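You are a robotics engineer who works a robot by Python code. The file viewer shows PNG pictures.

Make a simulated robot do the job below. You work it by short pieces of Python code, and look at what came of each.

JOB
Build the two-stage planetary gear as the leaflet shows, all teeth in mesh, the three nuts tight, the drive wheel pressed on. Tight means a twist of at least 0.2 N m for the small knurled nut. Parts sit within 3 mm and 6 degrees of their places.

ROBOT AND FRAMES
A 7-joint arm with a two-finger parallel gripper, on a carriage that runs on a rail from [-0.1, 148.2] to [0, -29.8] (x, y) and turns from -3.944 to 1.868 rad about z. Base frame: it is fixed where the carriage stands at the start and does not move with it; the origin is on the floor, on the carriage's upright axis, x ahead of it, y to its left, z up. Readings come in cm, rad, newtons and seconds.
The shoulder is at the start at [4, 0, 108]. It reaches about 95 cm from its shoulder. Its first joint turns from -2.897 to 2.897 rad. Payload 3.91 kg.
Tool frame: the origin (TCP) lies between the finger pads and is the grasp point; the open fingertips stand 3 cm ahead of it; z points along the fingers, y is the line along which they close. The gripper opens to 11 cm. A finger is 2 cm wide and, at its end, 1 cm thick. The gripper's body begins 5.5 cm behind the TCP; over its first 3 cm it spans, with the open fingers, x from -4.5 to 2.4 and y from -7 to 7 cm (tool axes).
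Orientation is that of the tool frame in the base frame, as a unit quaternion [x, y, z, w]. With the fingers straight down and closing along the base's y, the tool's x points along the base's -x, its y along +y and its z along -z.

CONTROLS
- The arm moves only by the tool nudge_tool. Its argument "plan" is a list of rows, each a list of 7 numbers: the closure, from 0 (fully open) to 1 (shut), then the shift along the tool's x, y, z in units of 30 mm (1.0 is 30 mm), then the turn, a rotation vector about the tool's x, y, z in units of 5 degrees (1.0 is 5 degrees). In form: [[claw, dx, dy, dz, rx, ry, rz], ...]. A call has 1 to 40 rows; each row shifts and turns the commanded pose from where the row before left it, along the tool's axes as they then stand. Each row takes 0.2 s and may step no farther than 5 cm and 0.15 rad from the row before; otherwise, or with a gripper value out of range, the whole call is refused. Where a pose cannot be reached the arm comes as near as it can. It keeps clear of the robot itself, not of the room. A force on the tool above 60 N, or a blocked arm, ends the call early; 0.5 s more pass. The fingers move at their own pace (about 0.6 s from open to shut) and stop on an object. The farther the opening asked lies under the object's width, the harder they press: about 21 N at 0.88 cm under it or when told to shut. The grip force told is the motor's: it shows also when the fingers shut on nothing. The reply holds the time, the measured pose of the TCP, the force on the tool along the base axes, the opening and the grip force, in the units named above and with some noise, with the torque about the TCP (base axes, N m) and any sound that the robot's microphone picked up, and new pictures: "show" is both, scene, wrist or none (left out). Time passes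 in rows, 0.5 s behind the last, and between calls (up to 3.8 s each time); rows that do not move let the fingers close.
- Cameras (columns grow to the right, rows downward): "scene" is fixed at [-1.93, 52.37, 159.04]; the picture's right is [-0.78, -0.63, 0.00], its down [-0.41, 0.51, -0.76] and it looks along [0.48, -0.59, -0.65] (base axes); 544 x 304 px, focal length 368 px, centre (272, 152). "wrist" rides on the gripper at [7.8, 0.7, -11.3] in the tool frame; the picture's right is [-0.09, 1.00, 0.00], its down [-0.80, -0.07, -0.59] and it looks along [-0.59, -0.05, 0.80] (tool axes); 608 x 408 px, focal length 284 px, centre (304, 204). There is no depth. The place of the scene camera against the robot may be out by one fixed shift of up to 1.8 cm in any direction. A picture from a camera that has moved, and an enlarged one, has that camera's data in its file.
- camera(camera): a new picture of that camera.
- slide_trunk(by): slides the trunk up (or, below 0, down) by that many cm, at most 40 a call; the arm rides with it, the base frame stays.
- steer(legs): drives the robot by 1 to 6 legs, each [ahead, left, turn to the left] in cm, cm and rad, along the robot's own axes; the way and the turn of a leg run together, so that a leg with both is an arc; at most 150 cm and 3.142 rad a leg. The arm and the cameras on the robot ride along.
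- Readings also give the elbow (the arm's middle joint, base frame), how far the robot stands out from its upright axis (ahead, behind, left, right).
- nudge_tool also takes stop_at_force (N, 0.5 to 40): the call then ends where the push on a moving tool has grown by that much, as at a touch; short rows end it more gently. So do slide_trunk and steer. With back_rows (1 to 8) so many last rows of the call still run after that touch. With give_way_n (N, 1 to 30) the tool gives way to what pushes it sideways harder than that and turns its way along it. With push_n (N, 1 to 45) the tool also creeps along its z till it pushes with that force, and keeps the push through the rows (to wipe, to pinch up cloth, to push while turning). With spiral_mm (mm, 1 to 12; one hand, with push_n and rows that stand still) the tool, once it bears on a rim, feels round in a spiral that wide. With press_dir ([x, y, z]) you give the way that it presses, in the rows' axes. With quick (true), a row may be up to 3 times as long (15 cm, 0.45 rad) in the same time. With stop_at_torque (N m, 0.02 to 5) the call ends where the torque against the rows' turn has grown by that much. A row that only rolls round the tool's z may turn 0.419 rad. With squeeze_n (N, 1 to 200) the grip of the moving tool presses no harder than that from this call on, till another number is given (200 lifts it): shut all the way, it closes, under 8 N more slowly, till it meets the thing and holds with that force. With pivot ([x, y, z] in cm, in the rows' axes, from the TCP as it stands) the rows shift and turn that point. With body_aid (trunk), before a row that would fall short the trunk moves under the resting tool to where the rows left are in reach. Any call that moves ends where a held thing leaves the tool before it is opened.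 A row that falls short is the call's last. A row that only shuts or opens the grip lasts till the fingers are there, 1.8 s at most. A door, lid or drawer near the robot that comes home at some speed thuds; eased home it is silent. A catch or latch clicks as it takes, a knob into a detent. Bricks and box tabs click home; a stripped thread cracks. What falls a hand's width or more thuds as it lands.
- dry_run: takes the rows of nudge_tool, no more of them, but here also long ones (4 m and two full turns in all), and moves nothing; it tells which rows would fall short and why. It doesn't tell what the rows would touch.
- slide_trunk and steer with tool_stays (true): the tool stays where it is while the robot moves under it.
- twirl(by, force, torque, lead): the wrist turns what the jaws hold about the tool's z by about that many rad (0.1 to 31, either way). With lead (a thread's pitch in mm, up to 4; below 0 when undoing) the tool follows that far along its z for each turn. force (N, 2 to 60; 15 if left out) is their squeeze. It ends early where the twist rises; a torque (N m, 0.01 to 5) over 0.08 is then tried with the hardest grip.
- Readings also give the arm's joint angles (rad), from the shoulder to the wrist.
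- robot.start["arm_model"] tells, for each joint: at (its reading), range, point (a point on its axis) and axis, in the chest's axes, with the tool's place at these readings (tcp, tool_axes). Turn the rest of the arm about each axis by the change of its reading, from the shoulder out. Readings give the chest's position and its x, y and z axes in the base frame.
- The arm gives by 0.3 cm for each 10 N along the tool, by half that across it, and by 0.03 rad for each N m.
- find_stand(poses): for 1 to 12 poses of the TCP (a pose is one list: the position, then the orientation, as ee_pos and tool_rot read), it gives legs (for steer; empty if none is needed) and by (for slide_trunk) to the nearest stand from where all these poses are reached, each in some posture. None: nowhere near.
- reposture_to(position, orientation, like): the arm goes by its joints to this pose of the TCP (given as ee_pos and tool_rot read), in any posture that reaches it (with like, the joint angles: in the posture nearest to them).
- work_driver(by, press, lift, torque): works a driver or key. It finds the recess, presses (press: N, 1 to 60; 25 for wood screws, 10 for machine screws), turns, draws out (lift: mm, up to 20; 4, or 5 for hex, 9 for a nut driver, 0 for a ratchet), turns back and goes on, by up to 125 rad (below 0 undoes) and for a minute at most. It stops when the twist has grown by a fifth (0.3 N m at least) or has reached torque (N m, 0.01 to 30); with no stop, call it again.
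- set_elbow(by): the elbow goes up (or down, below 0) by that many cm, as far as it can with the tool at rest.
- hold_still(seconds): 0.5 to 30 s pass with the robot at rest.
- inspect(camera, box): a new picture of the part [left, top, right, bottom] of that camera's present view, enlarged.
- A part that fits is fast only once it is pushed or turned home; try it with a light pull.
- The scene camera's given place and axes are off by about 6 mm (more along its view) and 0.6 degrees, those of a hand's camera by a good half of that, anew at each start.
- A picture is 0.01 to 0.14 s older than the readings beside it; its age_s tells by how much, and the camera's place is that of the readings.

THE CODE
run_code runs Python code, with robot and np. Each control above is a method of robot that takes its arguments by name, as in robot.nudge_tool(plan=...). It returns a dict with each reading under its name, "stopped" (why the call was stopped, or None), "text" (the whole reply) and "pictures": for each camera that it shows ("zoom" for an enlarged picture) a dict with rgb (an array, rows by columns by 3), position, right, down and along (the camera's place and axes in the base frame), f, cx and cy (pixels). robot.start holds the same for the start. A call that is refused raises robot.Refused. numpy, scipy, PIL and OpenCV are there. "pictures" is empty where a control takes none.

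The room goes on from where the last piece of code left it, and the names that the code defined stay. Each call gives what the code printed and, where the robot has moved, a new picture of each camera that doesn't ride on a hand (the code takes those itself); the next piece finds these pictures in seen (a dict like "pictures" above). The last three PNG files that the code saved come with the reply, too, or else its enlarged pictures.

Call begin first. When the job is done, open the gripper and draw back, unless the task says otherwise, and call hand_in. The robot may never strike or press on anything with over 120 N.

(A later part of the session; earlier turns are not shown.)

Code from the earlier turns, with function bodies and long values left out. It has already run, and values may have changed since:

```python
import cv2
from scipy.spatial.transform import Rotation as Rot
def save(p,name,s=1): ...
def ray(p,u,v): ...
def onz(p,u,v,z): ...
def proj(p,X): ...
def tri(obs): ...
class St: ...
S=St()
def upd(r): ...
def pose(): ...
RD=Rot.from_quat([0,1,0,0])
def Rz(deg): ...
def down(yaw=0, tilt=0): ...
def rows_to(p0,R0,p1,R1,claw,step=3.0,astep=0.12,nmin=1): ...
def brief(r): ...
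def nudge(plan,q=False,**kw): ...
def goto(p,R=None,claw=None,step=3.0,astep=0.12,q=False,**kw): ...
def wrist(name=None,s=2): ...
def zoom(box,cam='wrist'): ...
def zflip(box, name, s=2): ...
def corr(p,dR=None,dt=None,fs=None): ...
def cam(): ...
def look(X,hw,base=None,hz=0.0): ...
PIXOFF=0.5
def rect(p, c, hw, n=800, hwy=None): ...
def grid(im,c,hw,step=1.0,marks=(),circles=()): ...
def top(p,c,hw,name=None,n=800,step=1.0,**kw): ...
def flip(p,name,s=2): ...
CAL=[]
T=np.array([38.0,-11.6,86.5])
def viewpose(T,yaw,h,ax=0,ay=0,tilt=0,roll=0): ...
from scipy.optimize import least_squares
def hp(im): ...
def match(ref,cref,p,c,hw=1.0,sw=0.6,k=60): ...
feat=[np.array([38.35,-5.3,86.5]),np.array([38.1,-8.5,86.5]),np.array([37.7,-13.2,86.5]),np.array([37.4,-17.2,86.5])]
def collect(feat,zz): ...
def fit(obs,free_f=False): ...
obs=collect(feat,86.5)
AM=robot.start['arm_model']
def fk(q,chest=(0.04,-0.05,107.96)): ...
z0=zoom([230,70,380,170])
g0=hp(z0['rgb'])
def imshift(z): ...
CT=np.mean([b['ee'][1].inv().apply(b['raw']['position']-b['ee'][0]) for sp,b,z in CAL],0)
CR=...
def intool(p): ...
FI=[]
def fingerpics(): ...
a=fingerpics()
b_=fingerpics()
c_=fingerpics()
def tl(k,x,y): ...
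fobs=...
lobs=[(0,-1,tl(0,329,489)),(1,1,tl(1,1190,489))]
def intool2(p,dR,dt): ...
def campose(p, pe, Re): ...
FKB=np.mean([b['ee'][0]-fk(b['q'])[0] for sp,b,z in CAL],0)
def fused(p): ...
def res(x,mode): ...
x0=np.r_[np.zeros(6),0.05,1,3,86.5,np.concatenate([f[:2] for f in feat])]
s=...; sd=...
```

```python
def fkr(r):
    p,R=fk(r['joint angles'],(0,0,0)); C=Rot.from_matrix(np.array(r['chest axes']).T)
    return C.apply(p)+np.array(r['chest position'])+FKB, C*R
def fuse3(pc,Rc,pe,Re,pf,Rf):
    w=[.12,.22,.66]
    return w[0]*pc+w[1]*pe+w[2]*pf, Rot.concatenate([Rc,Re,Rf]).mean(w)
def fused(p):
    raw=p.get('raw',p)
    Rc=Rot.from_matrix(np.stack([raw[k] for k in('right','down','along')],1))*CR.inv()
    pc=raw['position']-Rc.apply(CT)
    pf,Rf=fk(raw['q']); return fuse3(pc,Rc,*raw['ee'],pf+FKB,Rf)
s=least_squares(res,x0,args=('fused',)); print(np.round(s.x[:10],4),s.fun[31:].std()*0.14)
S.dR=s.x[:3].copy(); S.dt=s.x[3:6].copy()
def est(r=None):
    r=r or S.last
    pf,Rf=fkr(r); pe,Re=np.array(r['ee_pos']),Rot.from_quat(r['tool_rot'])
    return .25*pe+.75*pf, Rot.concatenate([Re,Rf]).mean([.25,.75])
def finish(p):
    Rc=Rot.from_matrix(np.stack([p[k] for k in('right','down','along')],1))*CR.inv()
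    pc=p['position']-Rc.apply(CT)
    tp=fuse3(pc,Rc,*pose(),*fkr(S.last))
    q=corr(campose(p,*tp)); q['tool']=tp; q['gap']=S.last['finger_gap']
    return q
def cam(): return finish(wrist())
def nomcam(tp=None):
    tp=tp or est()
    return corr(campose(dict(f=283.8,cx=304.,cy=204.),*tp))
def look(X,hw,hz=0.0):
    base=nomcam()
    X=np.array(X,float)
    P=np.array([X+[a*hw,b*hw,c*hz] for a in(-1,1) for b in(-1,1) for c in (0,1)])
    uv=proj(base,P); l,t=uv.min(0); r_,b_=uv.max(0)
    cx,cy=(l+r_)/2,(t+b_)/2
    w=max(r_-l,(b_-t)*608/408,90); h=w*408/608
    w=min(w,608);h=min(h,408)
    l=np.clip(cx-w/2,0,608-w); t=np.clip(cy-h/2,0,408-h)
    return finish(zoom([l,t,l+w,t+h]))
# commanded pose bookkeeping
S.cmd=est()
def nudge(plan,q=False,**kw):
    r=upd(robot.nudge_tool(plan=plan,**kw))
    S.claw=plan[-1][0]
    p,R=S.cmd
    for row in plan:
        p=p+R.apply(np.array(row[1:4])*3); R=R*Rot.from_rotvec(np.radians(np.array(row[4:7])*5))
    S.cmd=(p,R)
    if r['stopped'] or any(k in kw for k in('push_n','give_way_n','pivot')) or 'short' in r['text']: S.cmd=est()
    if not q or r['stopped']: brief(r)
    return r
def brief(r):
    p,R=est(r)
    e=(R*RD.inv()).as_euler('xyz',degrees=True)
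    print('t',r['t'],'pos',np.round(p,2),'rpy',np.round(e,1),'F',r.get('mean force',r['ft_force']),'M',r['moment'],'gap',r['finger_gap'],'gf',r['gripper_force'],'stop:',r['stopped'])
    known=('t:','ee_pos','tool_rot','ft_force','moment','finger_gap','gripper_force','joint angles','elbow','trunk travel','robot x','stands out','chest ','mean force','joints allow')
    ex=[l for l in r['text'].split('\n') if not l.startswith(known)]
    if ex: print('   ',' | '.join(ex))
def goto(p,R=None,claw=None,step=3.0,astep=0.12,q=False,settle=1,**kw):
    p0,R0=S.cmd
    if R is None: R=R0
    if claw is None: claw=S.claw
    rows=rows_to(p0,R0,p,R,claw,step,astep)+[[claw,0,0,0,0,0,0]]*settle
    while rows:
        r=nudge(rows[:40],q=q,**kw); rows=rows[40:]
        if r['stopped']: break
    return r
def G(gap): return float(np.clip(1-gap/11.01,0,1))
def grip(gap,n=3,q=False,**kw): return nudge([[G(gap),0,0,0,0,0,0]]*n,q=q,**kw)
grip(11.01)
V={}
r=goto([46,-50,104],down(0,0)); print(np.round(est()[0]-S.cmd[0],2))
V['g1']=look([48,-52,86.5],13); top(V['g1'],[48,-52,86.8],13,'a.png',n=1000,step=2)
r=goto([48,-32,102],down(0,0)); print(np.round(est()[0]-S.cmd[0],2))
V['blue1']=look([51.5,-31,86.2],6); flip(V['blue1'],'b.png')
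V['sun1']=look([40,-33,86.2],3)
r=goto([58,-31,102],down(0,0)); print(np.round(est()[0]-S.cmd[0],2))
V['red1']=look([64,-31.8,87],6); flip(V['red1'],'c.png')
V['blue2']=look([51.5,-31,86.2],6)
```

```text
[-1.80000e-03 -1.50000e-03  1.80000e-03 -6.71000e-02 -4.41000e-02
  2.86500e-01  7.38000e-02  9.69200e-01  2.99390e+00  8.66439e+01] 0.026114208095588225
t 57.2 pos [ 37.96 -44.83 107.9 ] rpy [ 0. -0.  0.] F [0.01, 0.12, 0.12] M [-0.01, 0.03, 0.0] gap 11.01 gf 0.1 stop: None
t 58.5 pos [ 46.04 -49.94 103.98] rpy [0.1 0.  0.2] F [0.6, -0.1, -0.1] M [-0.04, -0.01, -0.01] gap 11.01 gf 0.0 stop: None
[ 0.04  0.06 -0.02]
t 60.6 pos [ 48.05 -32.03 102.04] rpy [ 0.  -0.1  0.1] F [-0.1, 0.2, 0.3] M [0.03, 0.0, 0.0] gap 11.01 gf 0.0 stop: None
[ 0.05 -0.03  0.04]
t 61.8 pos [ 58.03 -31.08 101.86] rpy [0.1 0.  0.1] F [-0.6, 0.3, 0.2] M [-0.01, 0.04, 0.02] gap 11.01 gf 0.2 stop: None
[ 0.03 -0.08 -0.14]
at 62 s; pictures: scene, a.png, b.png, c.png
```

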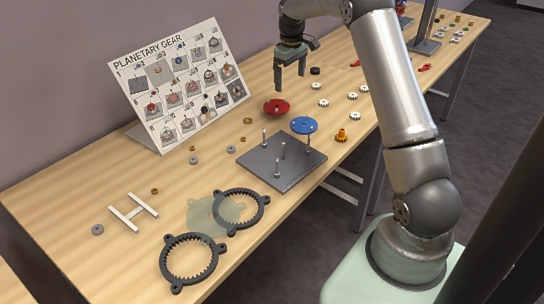

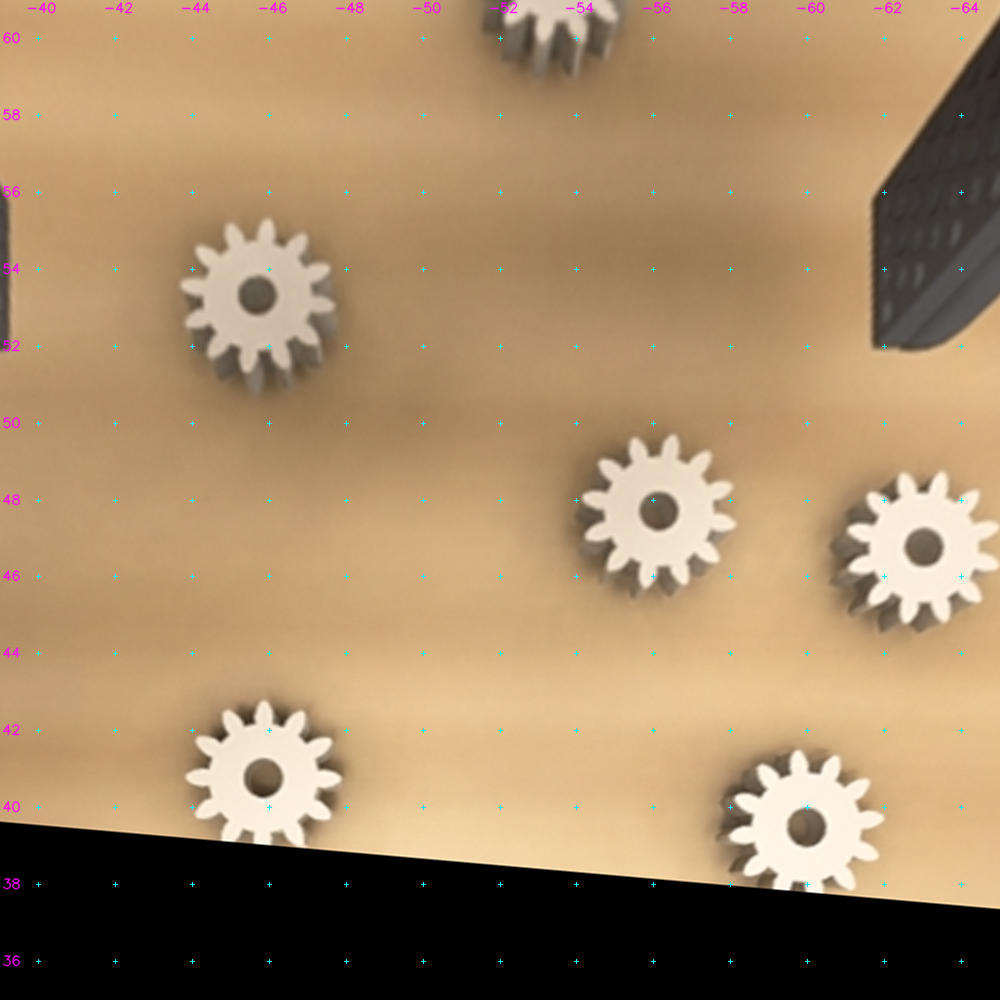

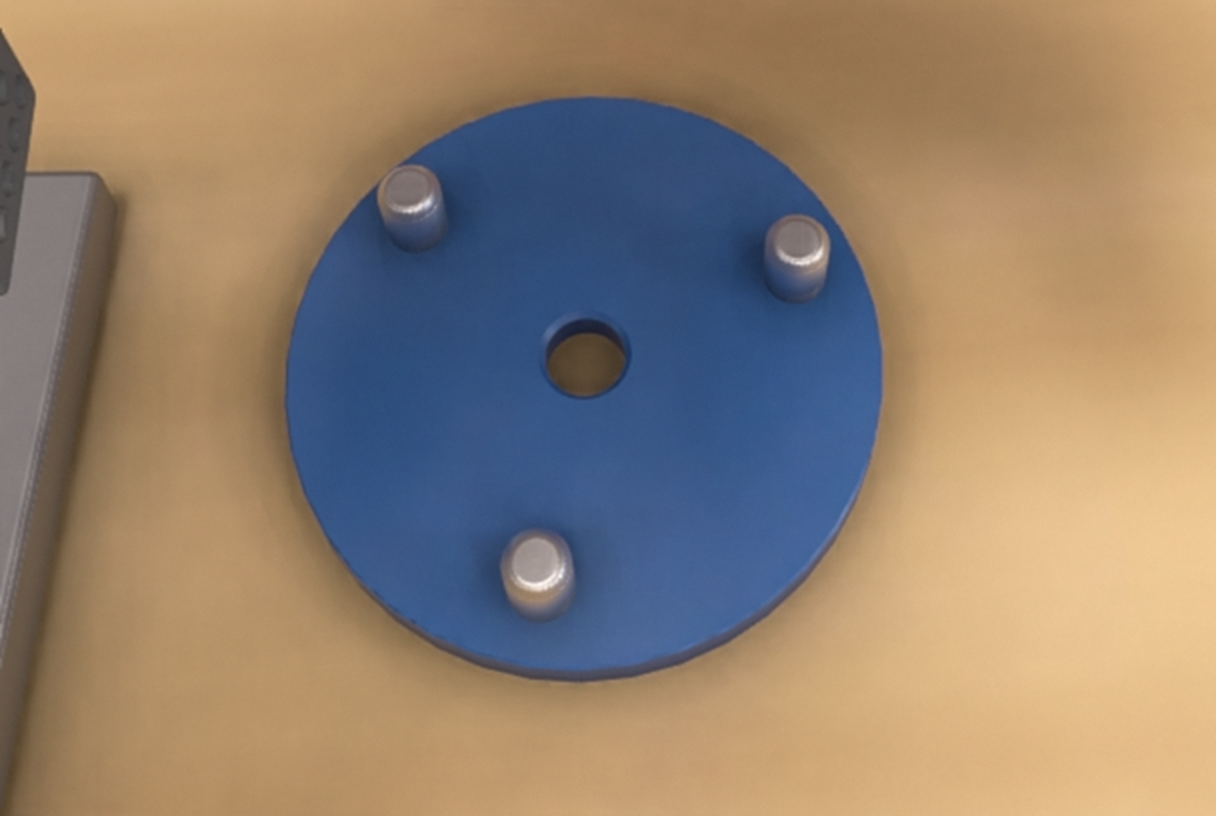

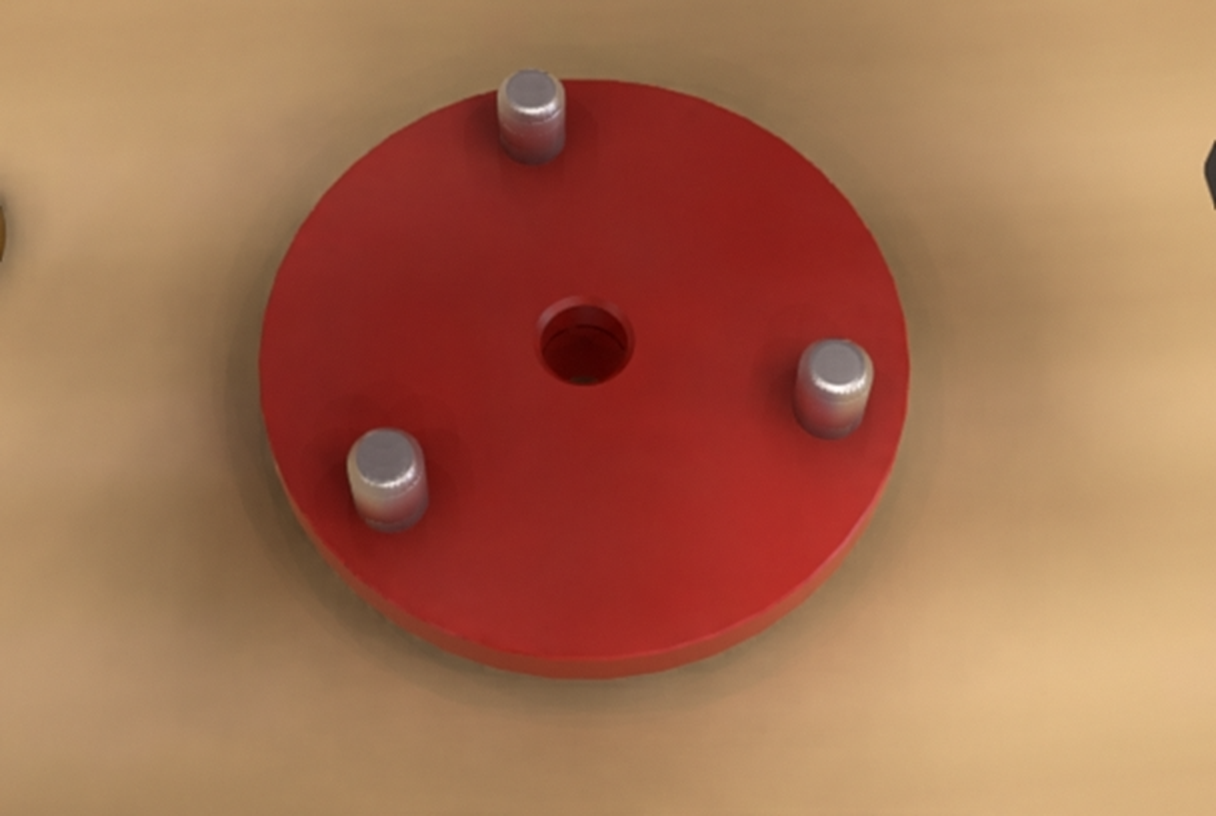

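```python
from scipy.ndimage import map_coordinates, gaussian_filter1d
def sample(p,X,ch=None):
    uv=proj(p,X)-PIXOFF
    im=p['rgb'].astype(np.float32)
    out=np.stack([map_coordinates(im[...,k],[uv[...,1],uv[...,0]],order=1,mode='nearest') for k in range(3)],-1)
    ok=(uv[...,0]>1)&(uv[...,0]<im.shape[1]-2)&(uv[...,1]>1)&(uv[...,1]<im.shape[0]-2)
    return out,ok
def edgepts(p,c,r,w=0.2,angs=None,fn=None,sign=0,thr=0.0):
    # strongest radial edge near the circle (c,r); fn maps rgb to a scalar
    c=np.array(c,float)
    a=np.radians(np.arange(0,360,4.) if angs is None else np.asarray(angs,float))
    rs=np.arange(r-w,r+w+1e-9,0.005)
    X=c+np.stack([np.cos(a)[:,None]*rs,np.sin(a)[:,None]*rs,0*a[:,None]*rs],-1)
    I,ok=sample(p,X)
    if fn is None: g=np.linalg.norm(gaussian_filter1d(I,3,axis=1,order=1,mode='nearest'),axis=2)
    else:
        g=gaussian_filter1d(fn(I),3,axis=1,order=1,mode='nearest'); g=np.abs(g) if sign==0 else g*sign
    k=g.argmax(1); good=ok.all(1)&(k>1)&(k<len(rs)-2)&(g.max(1)>thr)
    return proj(p,X[np.arange(len(a)),k][good])
def back(p,uv,z):
    d=np.array(p['along'])+((uv[:,0]-p['cx'])/p['f'])[:,None]*p['right']+((uv[:,1]-p['cy'])/p['f'])[:,None]*p['down']
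    return p['position']+d*((z-p['position'][2])/d[:,2])[:,None]
def fitc(data,c,r,fz=True,fr=False):
    def f(x):
        z=c[2] if fz else x[2]; rr=r if fr else x[3]
        return np.concatenate([np.linalg.norm(back(p,uv,z)[:,:2]-x[:2],axis=1)-rr for p,uv in data]+[[1e-4*(x[2]-c[2]),1e-4*(x[3]-r)]])
    s=least_squares(f,[*c,r],loss='cauchy',f_scale=0.015)
    return np.array([s.x[0],s.x[1],c[2] if fz else s.x[2]]),(r if fr else s.x[3]),float((np.abs(s.fun)<0.03).mean())
def circ(ps,c,r,w=0.2,fz=True,fr=False,it=3,angs=None,**kw):
    if isinstance(ps,dict): ps=[ps]
    for i in range(it):
        data=[(p,edgepts(p,c,r,w,angs(p,c) if callable(angs) else angs,**kw)) for p in ps]
        c,r,qq=fitc(data,c,r,fz,fr); w=max(w*0.55,0.06)
    return c,r,qq
def far(half=90):
    return lambda p,c: np.degrees(np.arctan2(c[1]-p['position'][1],c[0]-p['position'][0]))+np.arange(-half,half+1,3.)
def mosaic(ims,nc,name):
    ims=list(ims)
    while len(ims)%nc: ims.append(ims[0]*0)
    save(np.vstack([np.hstack(ims[i:i+nc]) for i in range(0,len(ims),nc)]),name)
def oldpx(vi,j,i):
    z=CAL[vi][2]; X=[41+9-(i+.5)*0.06,-12+9-(j+.5)*0.06,86.5]; uv=proj(z,X)
    return (corr(campose(z,*fused(z))),uv[0],uv[1])
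print('axle',tri([oldpx(6,162,46),oldpx(4,132,14),oldpx(11,194,15),oldpx(5,128,27),oldpx(12,195,26)]))
print('postR',tri([oldpx(4,269,102),oldpx(3,283,78),oldpx(9,250,73)]))
print('postL',tri([oldpx(11,44,79),oldpx(12,45,94),oldpx(8,62,47),oldpx(10,30,49)]))
cb,rb,qq=circ([V['blue1'],V['blue2']],[51.5,-31,86.2],4.6,w=0.5,fz=False,fn=lambda I:(I[...,2]-I[...,0])/(I.sum(-1)+20),sign=-1,angs=far(80),it=5); print('blue',cb,rb,qq)
mosaic([top(V[k],cb,5.5,n=600,circles=[(cb[0],cb[1],rb)]) for k in('blue1','blue2')],2,'a.png')
```

```text
axle (array([ 46.14401641, -12.47203841,  92.56075908]), [array([0.5, 1.1]), array([-0.5, -0.1]), array([0.4, 0.2]), array([1.2, 0.3]), array([-1.1,  0.3])])
postR (array([ 41.67767219, -18.85630605,  93.6713237 ]), [array([-0.8, -0.3]), array([ 0. , -0.4]), array([ 0.6, -0.2])])
postL (array([42.8400008 , -5.40172176, 93.65122185]), [array([ 1.2, -0. ]), array([0.1, 1. ]), array([-0.7,  0.1]), array([ 0.2, -1.5])])
blue [ 51.65764007 -30.90797937  85.74178519] 4.662654980123703 0.990909090909091
at 62 s; pictures: a.png
```

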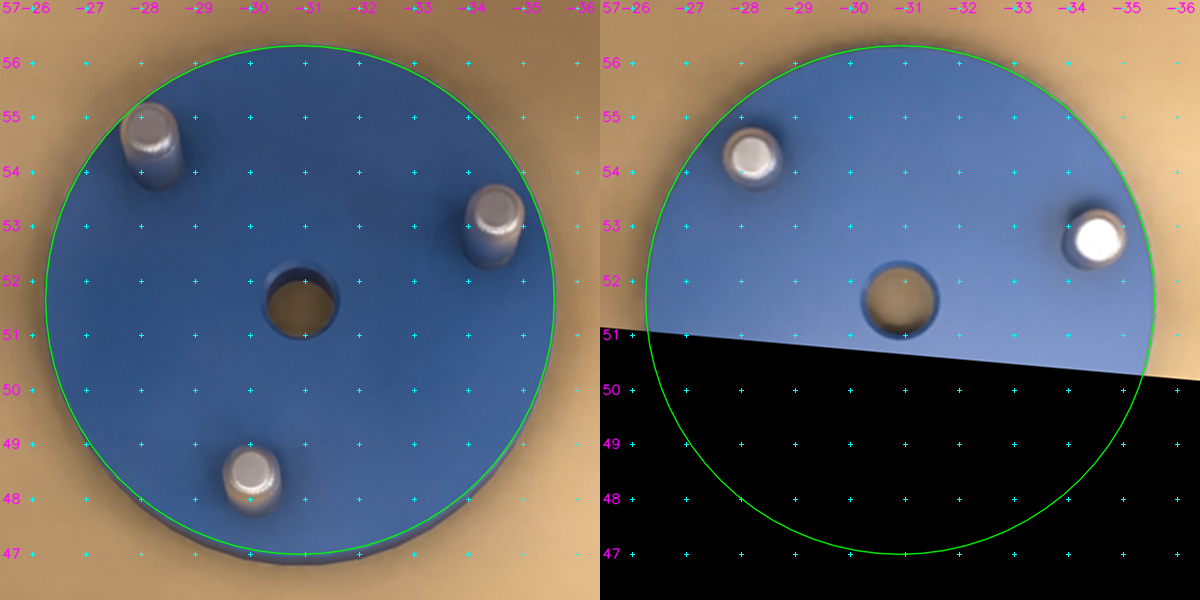

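```python
AX=np.array([46.144,-12.472]); BY=-4.96
def uvec(a): return np.array([np.cos(np.radians(a)),np.sin(np.radians(a))])
POST=[AX+7.8*uvec(BY+k*120) for k in range(3)]
print(POST)
goto([46.5,-39.5,96],down(0,0),claw=G(1.0))
goto([46.5,-39.5,89.5])
V['sun2']=look([39.2,-33.2,87],3,2)
def touch(dz,f=3,step=0.1,q=False,**kw):
    n=int(np.ceil(dz/step))
    return nudge([[S.claw,0,0,dz/n/3,0,0,0]]*n,stop_at_force=f,q=q,**kw)
r=touch(2.0,2.5,0.05)
r=upd(robot.hold_still(seconds=1)); brief(r)
goto([46.5,-39.5,99])
```

```text
[array([ 53.91479135, -13.14638992]), array([42.84264313, -5.40510232]), array([ 41.67456552, -18.86450776])]
t 63.5 pos [ 46.55 -39.58  95.93] rpy [ 0.  -0.1  0.1] F [-0.2, -0.6, -0.6] M [-0.02, -0.01, -0.01] gap 1.02 gf 0.0 stop: None
t 64.5 pos [ 46.44 -39.54  89.41] rpy [ 0.1 -0.   0.1] F [-0.1, -0.2, 0.9] M [0.01, -0.01, 0.0] gap 1.02 gf 0.1 stop: None
t 71.8 pos [ 46.46 -39.52  87.98] rpy [ 0.  -0.   0.1] F [0.8, 0.4, 0.0] M [0.02, 0.02, -0.01] gap 1.02 gf 0.1 stop: stopped in row 34: the force on the tool changed by as much as was asked; the commanded pose now lies on the row's line, as far along as the tool got
    stopped in row 34: the force on the tool changed by as much as was asked; the commanded pose now lies on the row's line, as far along as the tool got
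t 72.8 pos [ 46.51 -39.57  88.02] rpy [-0.  -0.1  0.1] F [0.11, 0.11, 0.11] M [0.0, 0.0, -0.03] gap 1.02 gf 0.1 stop: None
t 74.1 pos [ 46.57 -39.48  99.03] rpy [ 0.1 -0.   0.1] F [-1.3, -0.3, 0.4] M [-0.01, 0.0, -0.01] gap 1.02 gf 0.1 stop: None
at 74 s; pictures: scene, 174_zoom.png
```

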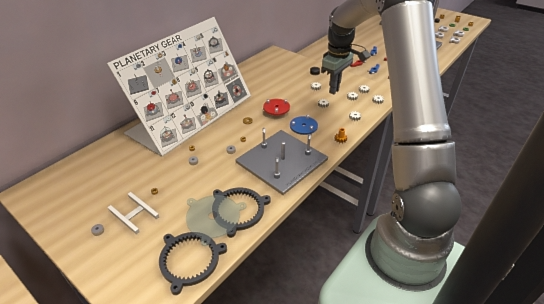

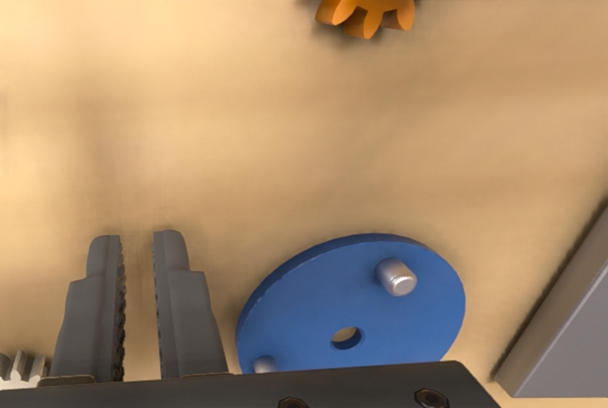

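```python
TZ=85.0
goto([58,-21.5,100],claw=G(6))
V['w1']=look([68.6,-21.5,85.4],3)
goto([68.6,-21.5,95])
V['w2']=look([68.6,-21.5,85.4],2.5)
print(S.last['joint angles'])
flip(V['w1'],'a.png',1.3); flip(V['w2'],'b.png',1.3)
mosaic([top(V[k],[68.6,-21.5,85.5],2.5,n=600,step=0.5) for k in('w1','w2')],2,'c.png')
```

```text
t 76.4 pos [ 58.19 -21.4  100.  ] rpy [ 0.  -0.1  0.1] F [0.7, 0.4, -0.2] M [0.0, 0.01, 0.0] gap 6.0 gf 0.1 stop: None
t 77.7 pos [ 68.72 -21.49  94.87] rpy [ 0.  -0.1  0.1] F [0.2, 0.0, -0.5] M [-0.03, -0.01, 0.02] gap 6.0 gf 0.1 stop: None
[0.337, 0.981, 0.035, 0.991, -0.03, 1.169, -0.307]
at 78 s; pictures: scene, a.png, b.png, c.png
```

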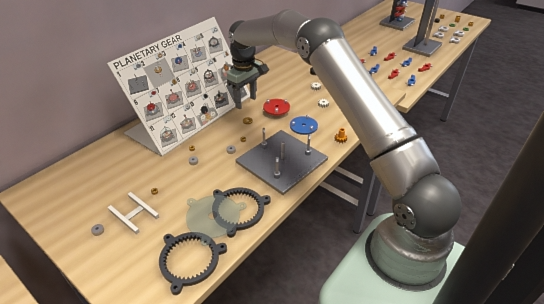

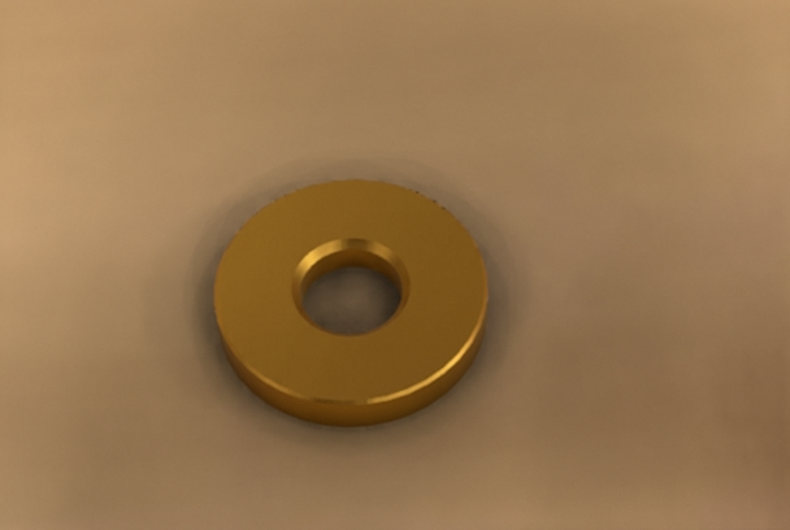

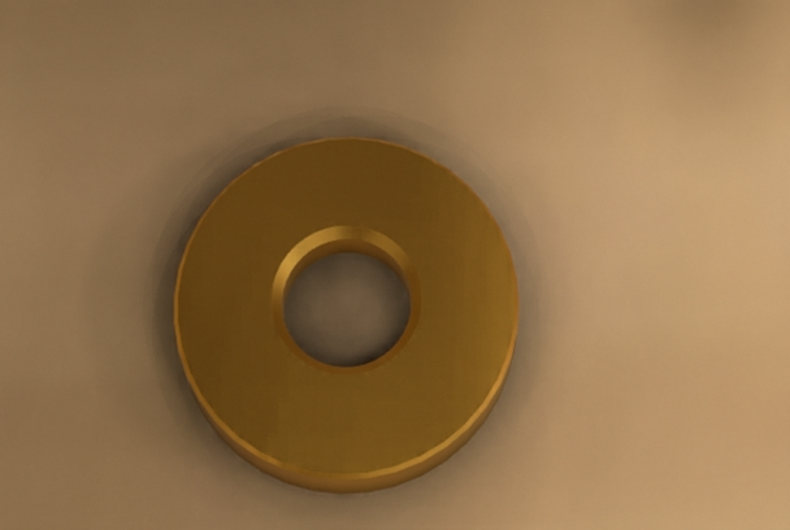

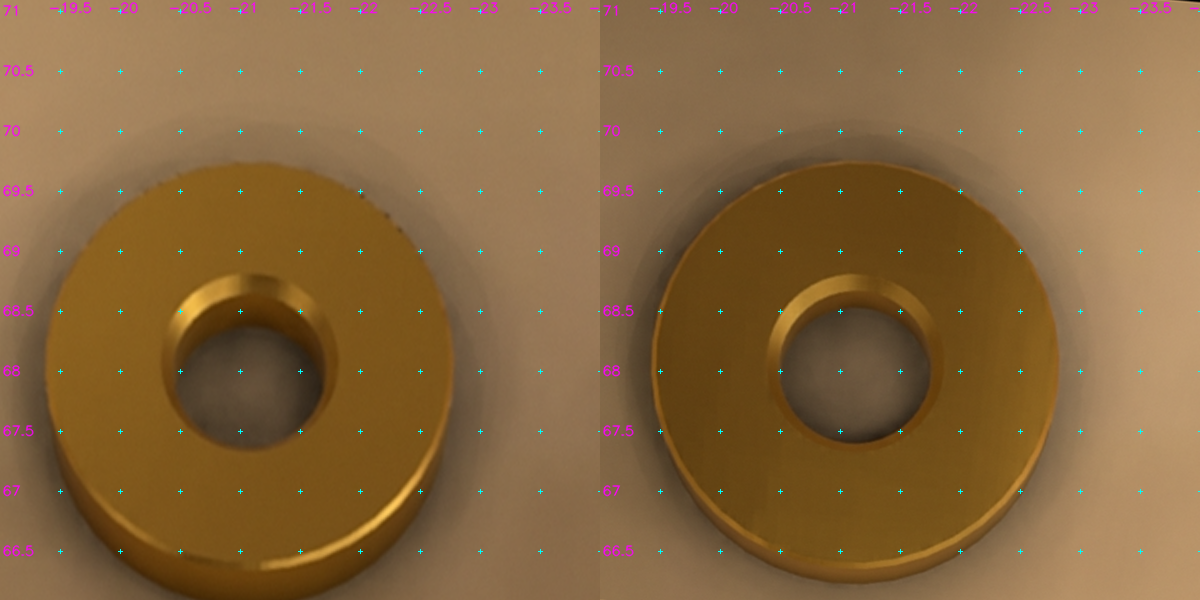

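```python
LOG=[]
def upd(r):
    if 'ee_pos' in r:
        S.last=r; LOG.append({k:v for k,v in r.items() if k not in('pictures','text')})
    return r
def servo(P,R=None,tol=0.05,it=3,q=False):
    P=np.array(P,float); R=S.cmd[1] if R is None else R
    goto(P,R,q=True)
    for i in range(it):
        p,Rm=est(); e=P-p; er=(R*Rm.inv())
        if np.abs(e).max()<tol and er.magnitude()<0.005: break
        goto(S.cmd[0]+0.7*e,Rot.from_rotvec(er.as_rotvec()*0.7)*S.cmd[1],q=True)
    if not q: brief(S.last)
def rel(d,**kw): return goto(S.cmd[0]+np.array(d,float),**kw)
def toolview(p):
    # camera in a frame at the TCP with base-like axes (x=-tool x, y=tool y, z=-tool z)
    return corr(campose(p,np.zeros(3),RD))
def hlook(c,hw,hz=0):
    p,R=est(); X=p+R.apply(RD.inv().apply(c))
    z=look(X,hw,hz); return toolview(z),z
servo([68.08,-21.1,89.2],down(0))
grip(4.8,q=True)
r=touch(1.08,3,0.1)
r=grip(0,4)
pz=est()[0][2]
rel([0,0,1.5],step=0.5); rel([0,0,8])
ht,hw_=hlook([0,0,85.55-pz],2.3)
sat=lambda I:(I[...,0]-I[...,2])/(I.sum(-1)+20)
c,rr,qq=circ(ht,[0,0,85.55-pz],1.68,w=0.3,angs=np.r_[-50:51:3]); print(c,rr,qq)
top(ht,c,2.3,'a.png',n=700,step=0.5,circles=[(c[0],c[1],rr),(c[0],c[1],0.73)])
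```

```text
t 80.3 pos [ 68.03 -21.18  89.22] rpy [-0.1  0.1 -0.3] F [-0.1, 0.1, 0.3] M [0.02, 0.03, 0.06] gap 6.0 gf 0.0 stop: None
t 83.9 pos [ 68.04 -21.02  88.1 ] rpy [-0.1  0.1 -0.3] F [0.3, -0.2, 0.4] M [-0.02, -0.01, 0.0] gap 4.8 gf 0.1 stop: None
t 85.1 pos [ 68.04 -21.02  88.11] rpy [-0.1  0.1 -0.3] F [-0.31, 0.01, 0.1] M [-0.02, -0.01, 0.0] gap 3.3 gf 21.3 stop: None
t 86.1 pos [ 68.02 -21.04  89.62] rpy [-0.2  0.1 -0.3] F [-0.2, -0.3, 0.1] M [0.03, -0.01, 0.01] gap 3.3 gf 21.1 stop: None
t 87.2 pos [ 68.08 -20.98  97.52] rpy [-0.1  0.2 -0.3] F [0.0, 0.1, -1.3] M [0.01, 0.01, 0.0] gap 3.3 gf 20.5 stop: None
[-0.0336314  -0.00881664 -2.55864414] 1.6826684679363981 1.0
at 87 s; pictures: scene, a.png
```

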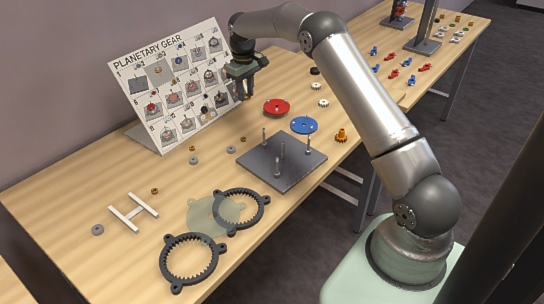

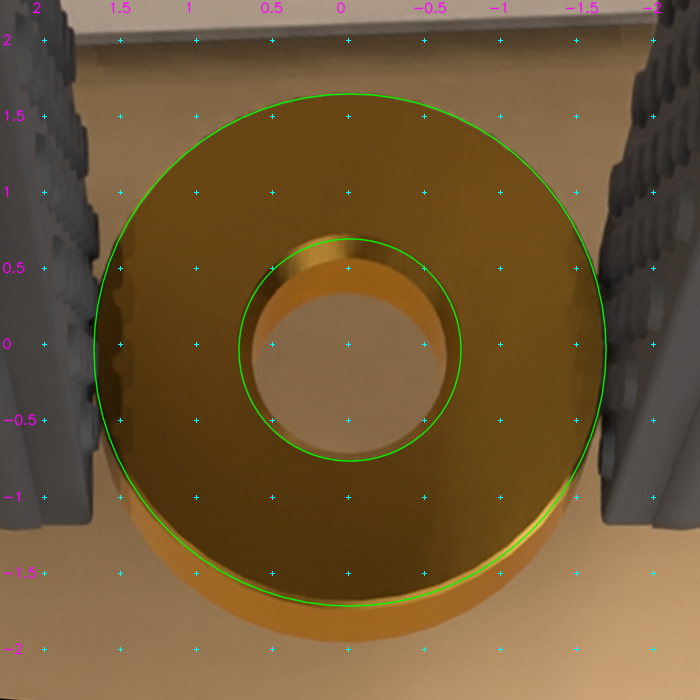

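```python
def draw3(p,polys,s=2,flipit=True):
    im=cv2.resize(p['rgb'],None,fx=s,fy=s,interpolation=cv2.INTER_CUBIC)
    for P in polys:
        col=(0,255,0)
        if isinstance(P,tuple): P,col=P
        uv=proj(p,P)*s-0.5
        cv2.polylines(im,[np.round(uv*16).astype(np.int32)],False,col,1,cv2.LINE_AA,4)
    return im[::-1,::-1].copy() if flipit else im
def ring3(c,r,z=None):
    a=np.radians(np.arange(0,361,6)); z=c[2] if z is None else z
    return np.stack([c[0]+r*np.cos(a),c[1]+r*np.sin(a),np.full(len(a),z)],1)
PZ=86.55; AXZ=92.55; POZ=93.65
rel([0,0,3],q=True)
servo([AX[0]+0.02,AX[1]+0.01,100.0],down(0))
p=look([*AX,89],2,7)
save(draw3(p,[ring3(AX,0.48,AXZ),ring3(AX,0.6,PZ)]),'a.png')
servo([AX[0]+0.02,AX[1]+0.01,96.1],down(0))
p=look([*AX,87],2,6)
save(draw3(p,[ring3(AX,0.48,AXZ),ring3(AX,0.6,PZ)]),'b.png')
```

```text
t 91.9 pos [ 46.2  -12.39 100.01] rpy [ 0.2 -0.3  0.3] F [0.0, 0.3, -1.0] M [-0.01, 0.02, -0.01] gap 3.3 gf 20.8 stop: None
t 93.7 pos [ 46.13 -12.46  96.1 ] rpy [ 0.   0.1 -0.2] F [0.0, -0.2, 0.2] M [-0.04, 0.02, 0.07] gap 3.3 gf 20.4 stop: None
at 94 s; pictures: scene, a.png, b.png
```

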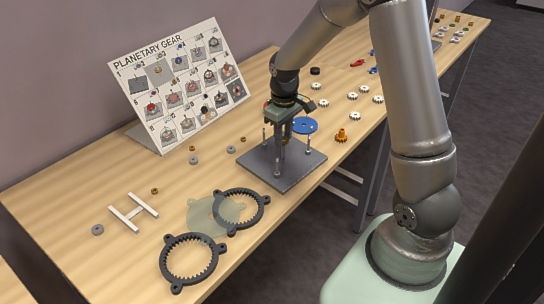

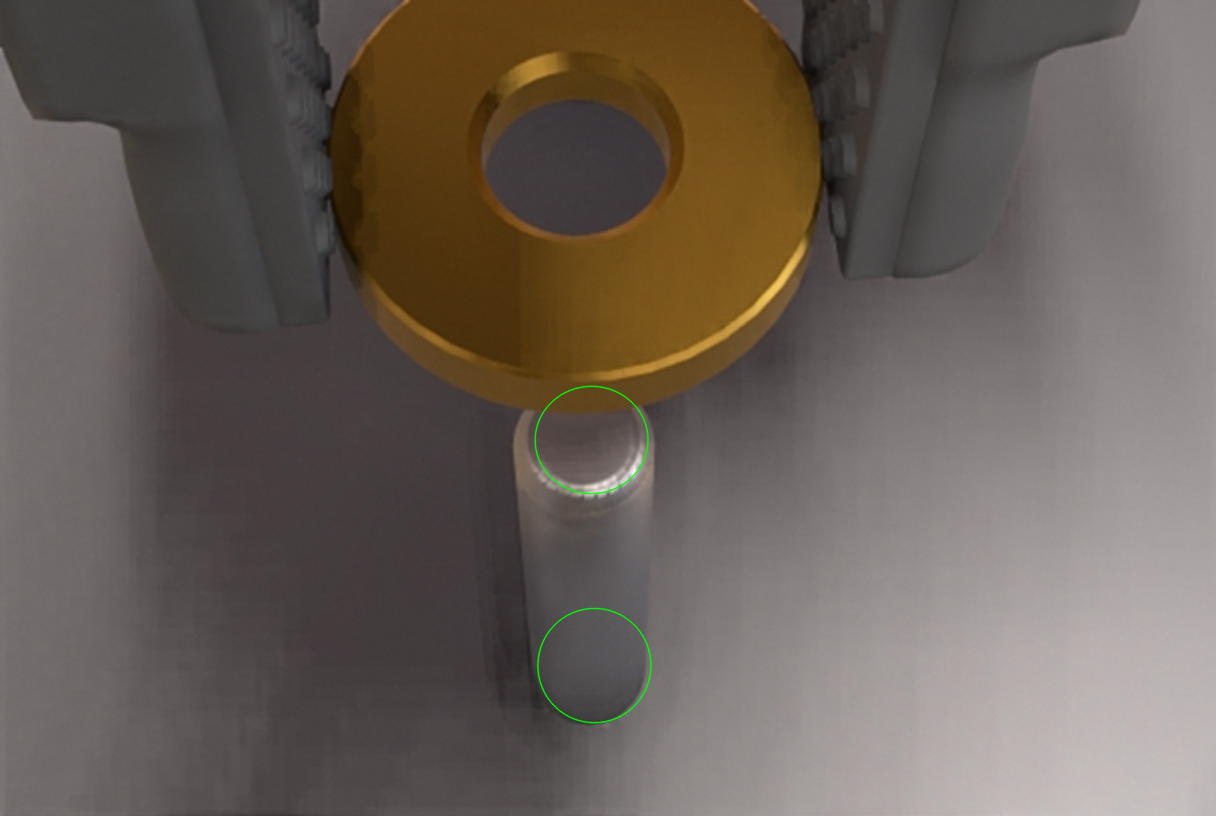

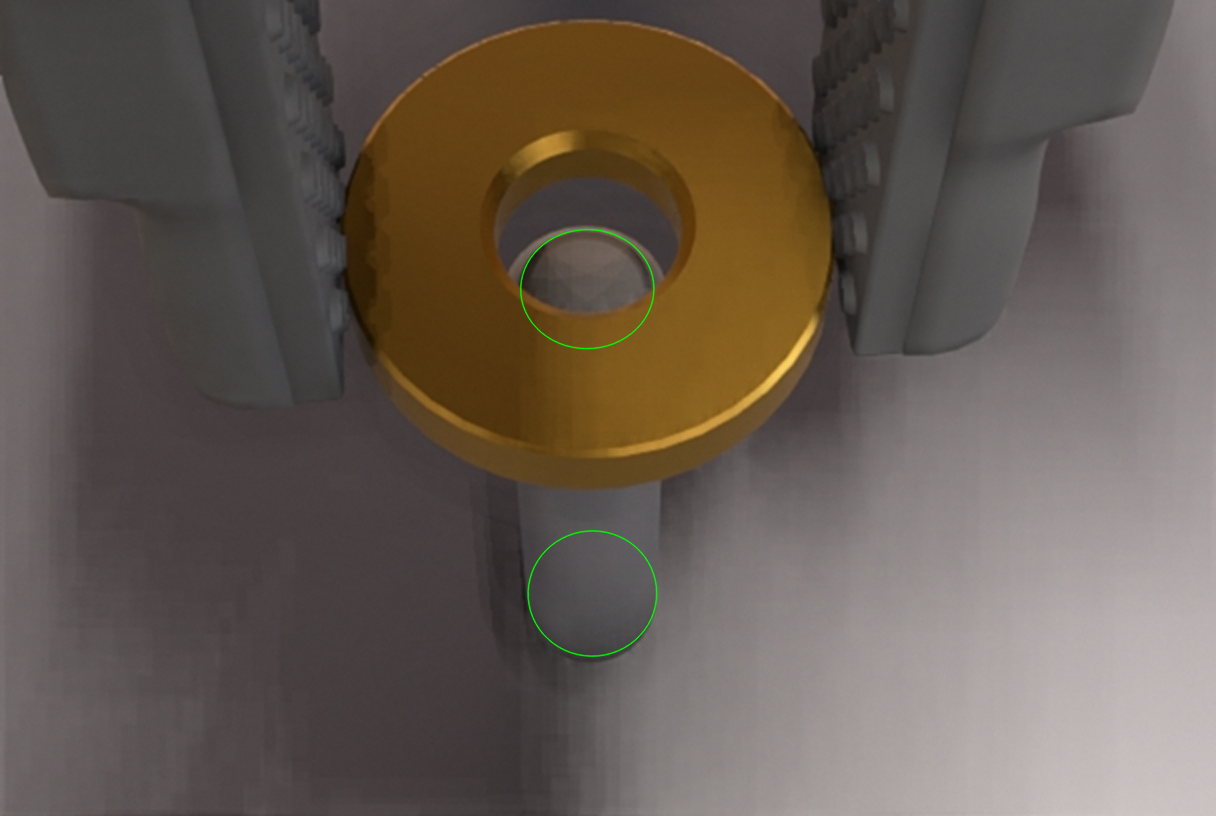

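```python
r=touch(1.6,4,0.08)
if not r['stopped']:
    r=touch(5.2,4,0.2)
p=look([*AX,87],2,6); flip(p,'a.png',1.5)
```

```text
t 97.9 pos [ 46.14 -12.42  94.57] rpy [ 0.   0.1 -0.1] F [-0.1, 0.4, -0.2] M [0.03, 0.02, -0.01] gap 3.3 gf 20.8 stop: None
t 100.6 pos [ 46.17 -12.48  92.8 ] rpy [ 0.   0.1 -0.1] F [0.5, 0.9, -0.4] M [0.03, 0.0, -0.02] gap 3.3 gf 20.8 stop: stopped in row 11: the force on the tool changed by as much as was asked; the commanded pose now lies on the row's line, as far along as the tool got
    stopped in row 11: the force on the tool changed by as much as was asked; the commanded pose now lies on the row's line, as far along as the tool got
at 101 s; pictures: scene, a.png
```

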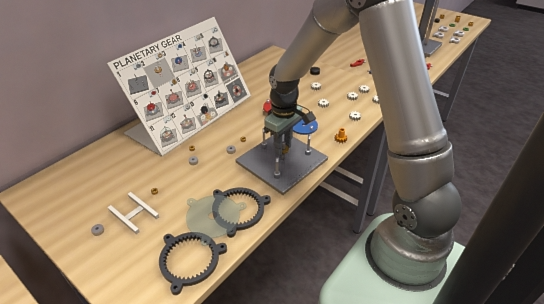

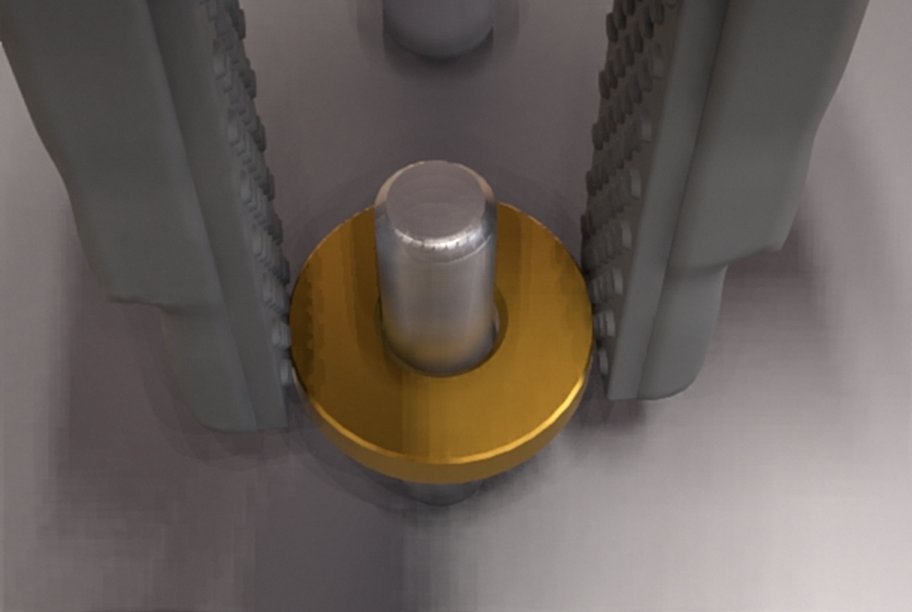

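```python
r=touch(3.6,7,0.12)
p=look([*AX,87],2,6); flip(p,'a.png',1.5)
```

```text
t 107.2 pos [ 46.09 -12.51  89.62] rpy [ 0.   0.2 -0.2] F [0.3, 0.4, -0.3] M [-0.02, 0.0, 0.03] gap 3.3 gf 20.9 stop: stopped in row 30: the force on the tool changed by as much as was asked; the commanded pose now lies on the row's line, as far along as the tool got
    stopped in row 30: the force on the tool changed by as much as was asked; the commanded pose now lies on the row's line, as far along as the tool got
at 107 s; pictures: scene, a.png
```

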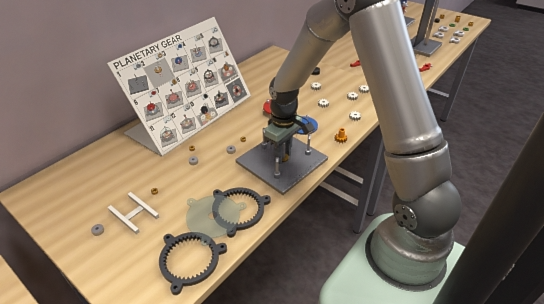

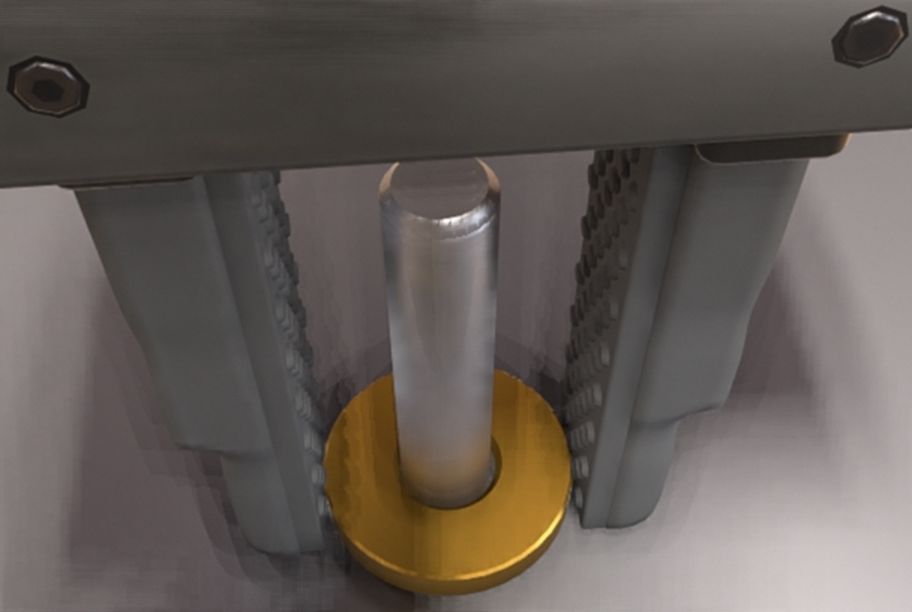

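```python
grip(4.6,q=True)
rel([0,0,10],q=True)
p=look([*AX,87],3,3); flip(p,'a.png',1.2)
goto([51.66,-30.9,99.6],down(-8.2),claw=G(11.01),q=True)
servo([51.66,-30.9,95],down(-8.2))
V['blue3']=look([51.66,-30.9,85.7],5.2)
bl=lambda I:(I[...,2]-I[...,0])/(I.sum(-1)+20)
cb,rb,qq=circ([V['blue1'],V['blue3']],[51.66,-30.9,85.7],4.65,w=0.2,fz=False,fn=bl,sign=-1,angs=far(70),it=4); print('blue',cb,rb,qq)
print(circ(V['blue3'],[51.66,-30.9,85.62],4.65,w=0.2,fn=bl,sign=-1,angs=far(70)))
top(V['blue3'],cb,5.5,'b.png',n=800,circles=[(cb[0],cb[1],rb)]+[(*(cb[:2]+3.6*uvec(46.8+120*k)),0.5) for k in range(3)])
```

```text
t 114.3 pos [ 51.72 -30.91  94.97] rpy [ 0.3 -0.1 -8.1] F [-0.1, 0.6, 0.4] M [0.02, 0.01, -0.02] gap 11.0 gf 0.0 stop: None
blue [ 51.66911806 -30.89284095  86.01210636] 4.558483724810539 0.6914893617021277
(array([ 51.79875262, -30.88574285,  85.62      ]), np.float64(4.688987409606288), 0.9795918367346939)
at 114 s; pictures: scene, a.png, b.png
```

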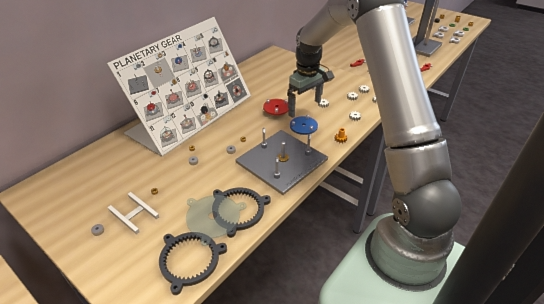

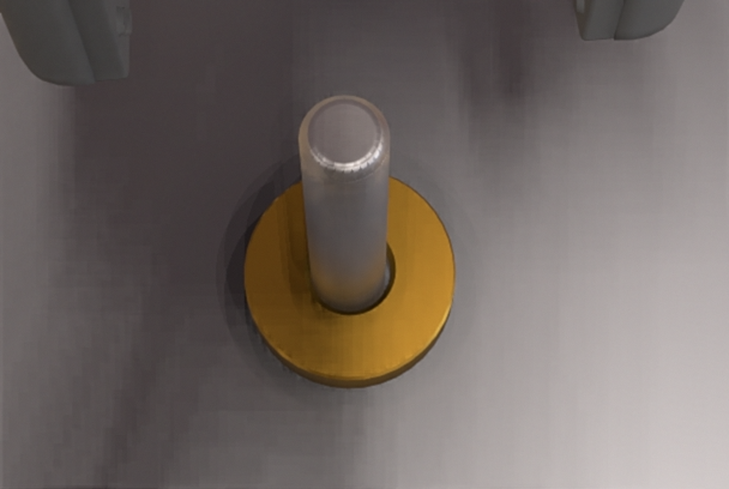

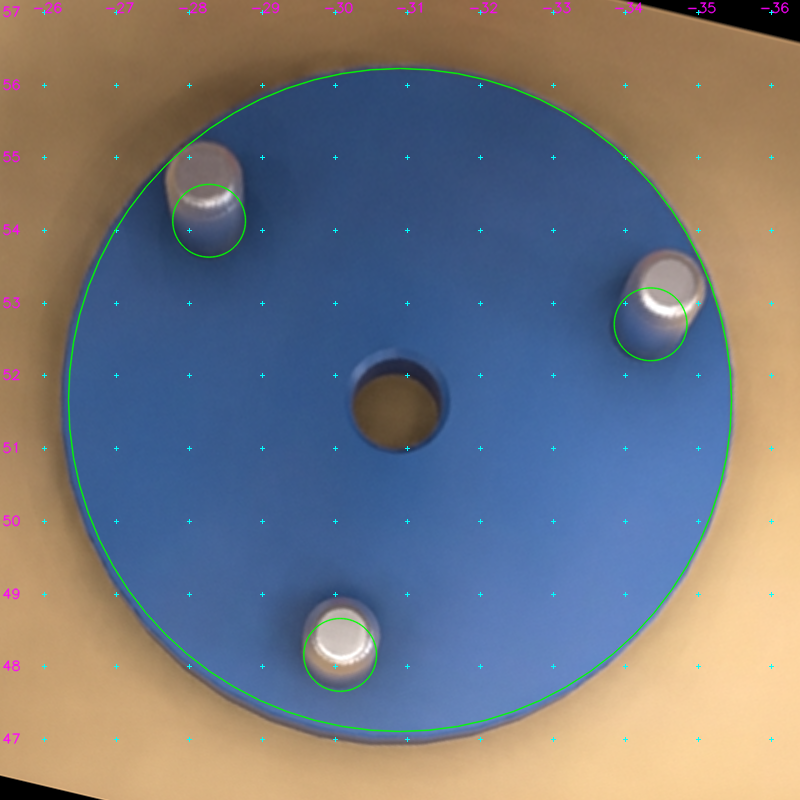

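```python
servo([51.69,-30.89,89.3],down(-8.2))
r=touch(1.15,4,0.1)
r=grip(0,4)
pz=est()[0][2]
rel([0,0,1.5],step=0.5,q=True); rel([0,0,10])
ht,hw_=hlook([0,0,85.8-pz],5)
c,rr,qq=circ(ht,[0,0,85.8-pz],4.65,w=0.3,angs=np.r_[-60:61:3],fn=bl,sign=-1); print(c,rr,qq)
top(ht,c,5.2,'a.png',n=800,step=1,circles=[(c[0],c[1],rr),(c[0],c[1],0.73)]+[(*(c[:2]+3.6*uvec(55+120*k)),0.5) for k in range(3)])
ht2,_=hlook([0,0,85.8-pz],1.2)
top(ht2,c,1.2,'b.png',n=600,step=.25,circles=[(c[0],c[1],0.73)])
```

```text
t 117.2 pos [ 51.71 -30.91  89.36] rpy [-0.1  0.1 -8.3] F [-0.3, -0.5, 0.0] M [0.01, -0.04, 0.03] gap 11.0 gf 0.0 stop: None
t 120.0 pos [ 51.75 -30.86  88.12] rpy [-0.   0.  -8.2] F [-0.6, -0.9, -0.7] M [-0.01, -0.02, 0.02] gap 11.0 gf 0.0 stop: None
t 121.1 pos [ 51.75 -30.86  88.12] rpy [-0.   0.  -8.2] F [0.19, 0.16, 0.06] M [-0.08, 0.01, -0.01] gap 9.3 gf 21.0 stop: None
t 123.4 pos [ 51.77 -30.81  99.57] rpy [-0.   0.1 -8.2] F [0.1, 0.6, -1.4] M [-0.04, -0.01, 0.02] gap 9.3 gf 21.0 stop: None
[-0.01802199 -0.00805869 -2.31523323] 4.589569214558874 0.9047619047619048
at 123 s; pictures: scene, a.png, b.png
```

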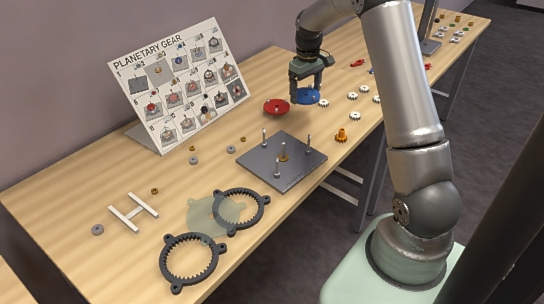

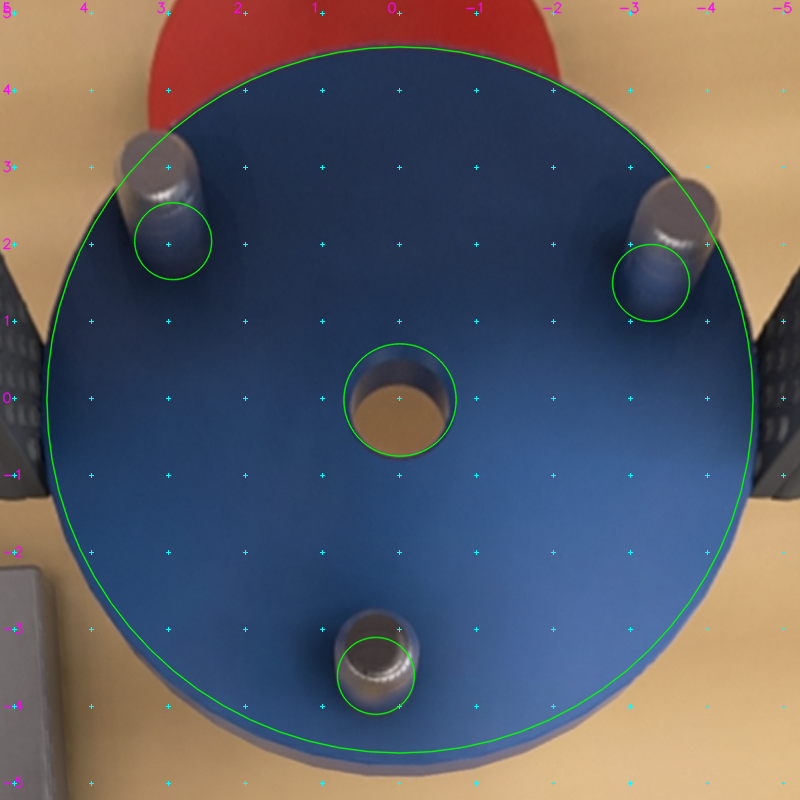

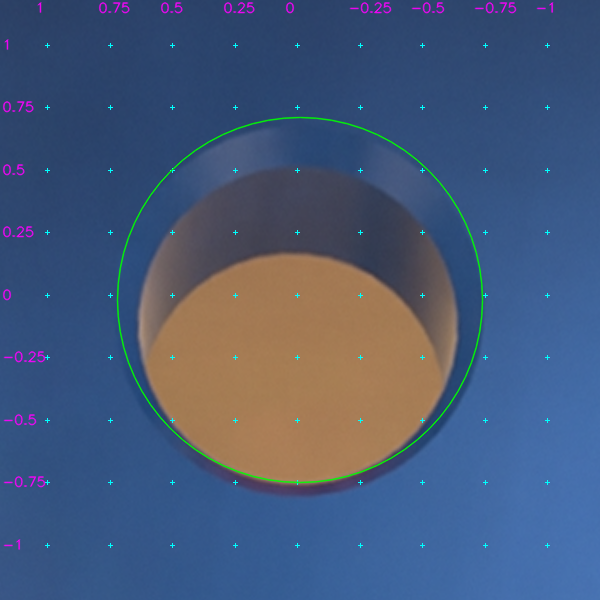

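```python
goto([AX[0]+0.04,AX[1],100.0],down(0),q=True)
servo([AX[0]+0.04,AX[1]+0.0,97.6],down(0),q=True)
servo([AX[0]+0.04,AX[1]+0.0,95.85],down(0))
p=look([*AX,92.5],1.5,1)
save(draw3(p,[ring3(AX,0.48,AXZ)]),'b.png')
```

```text
t 128.6 pos [ 46.15 -12.48  95.85] rpy [0.1 0.  0.1] F [0.9, 0.6, -2.2] M [-0.01, -0.01, 0.02] gap 9.3 gf 21.6 stop: None
at 129 s; pictures: scene, b.png
```

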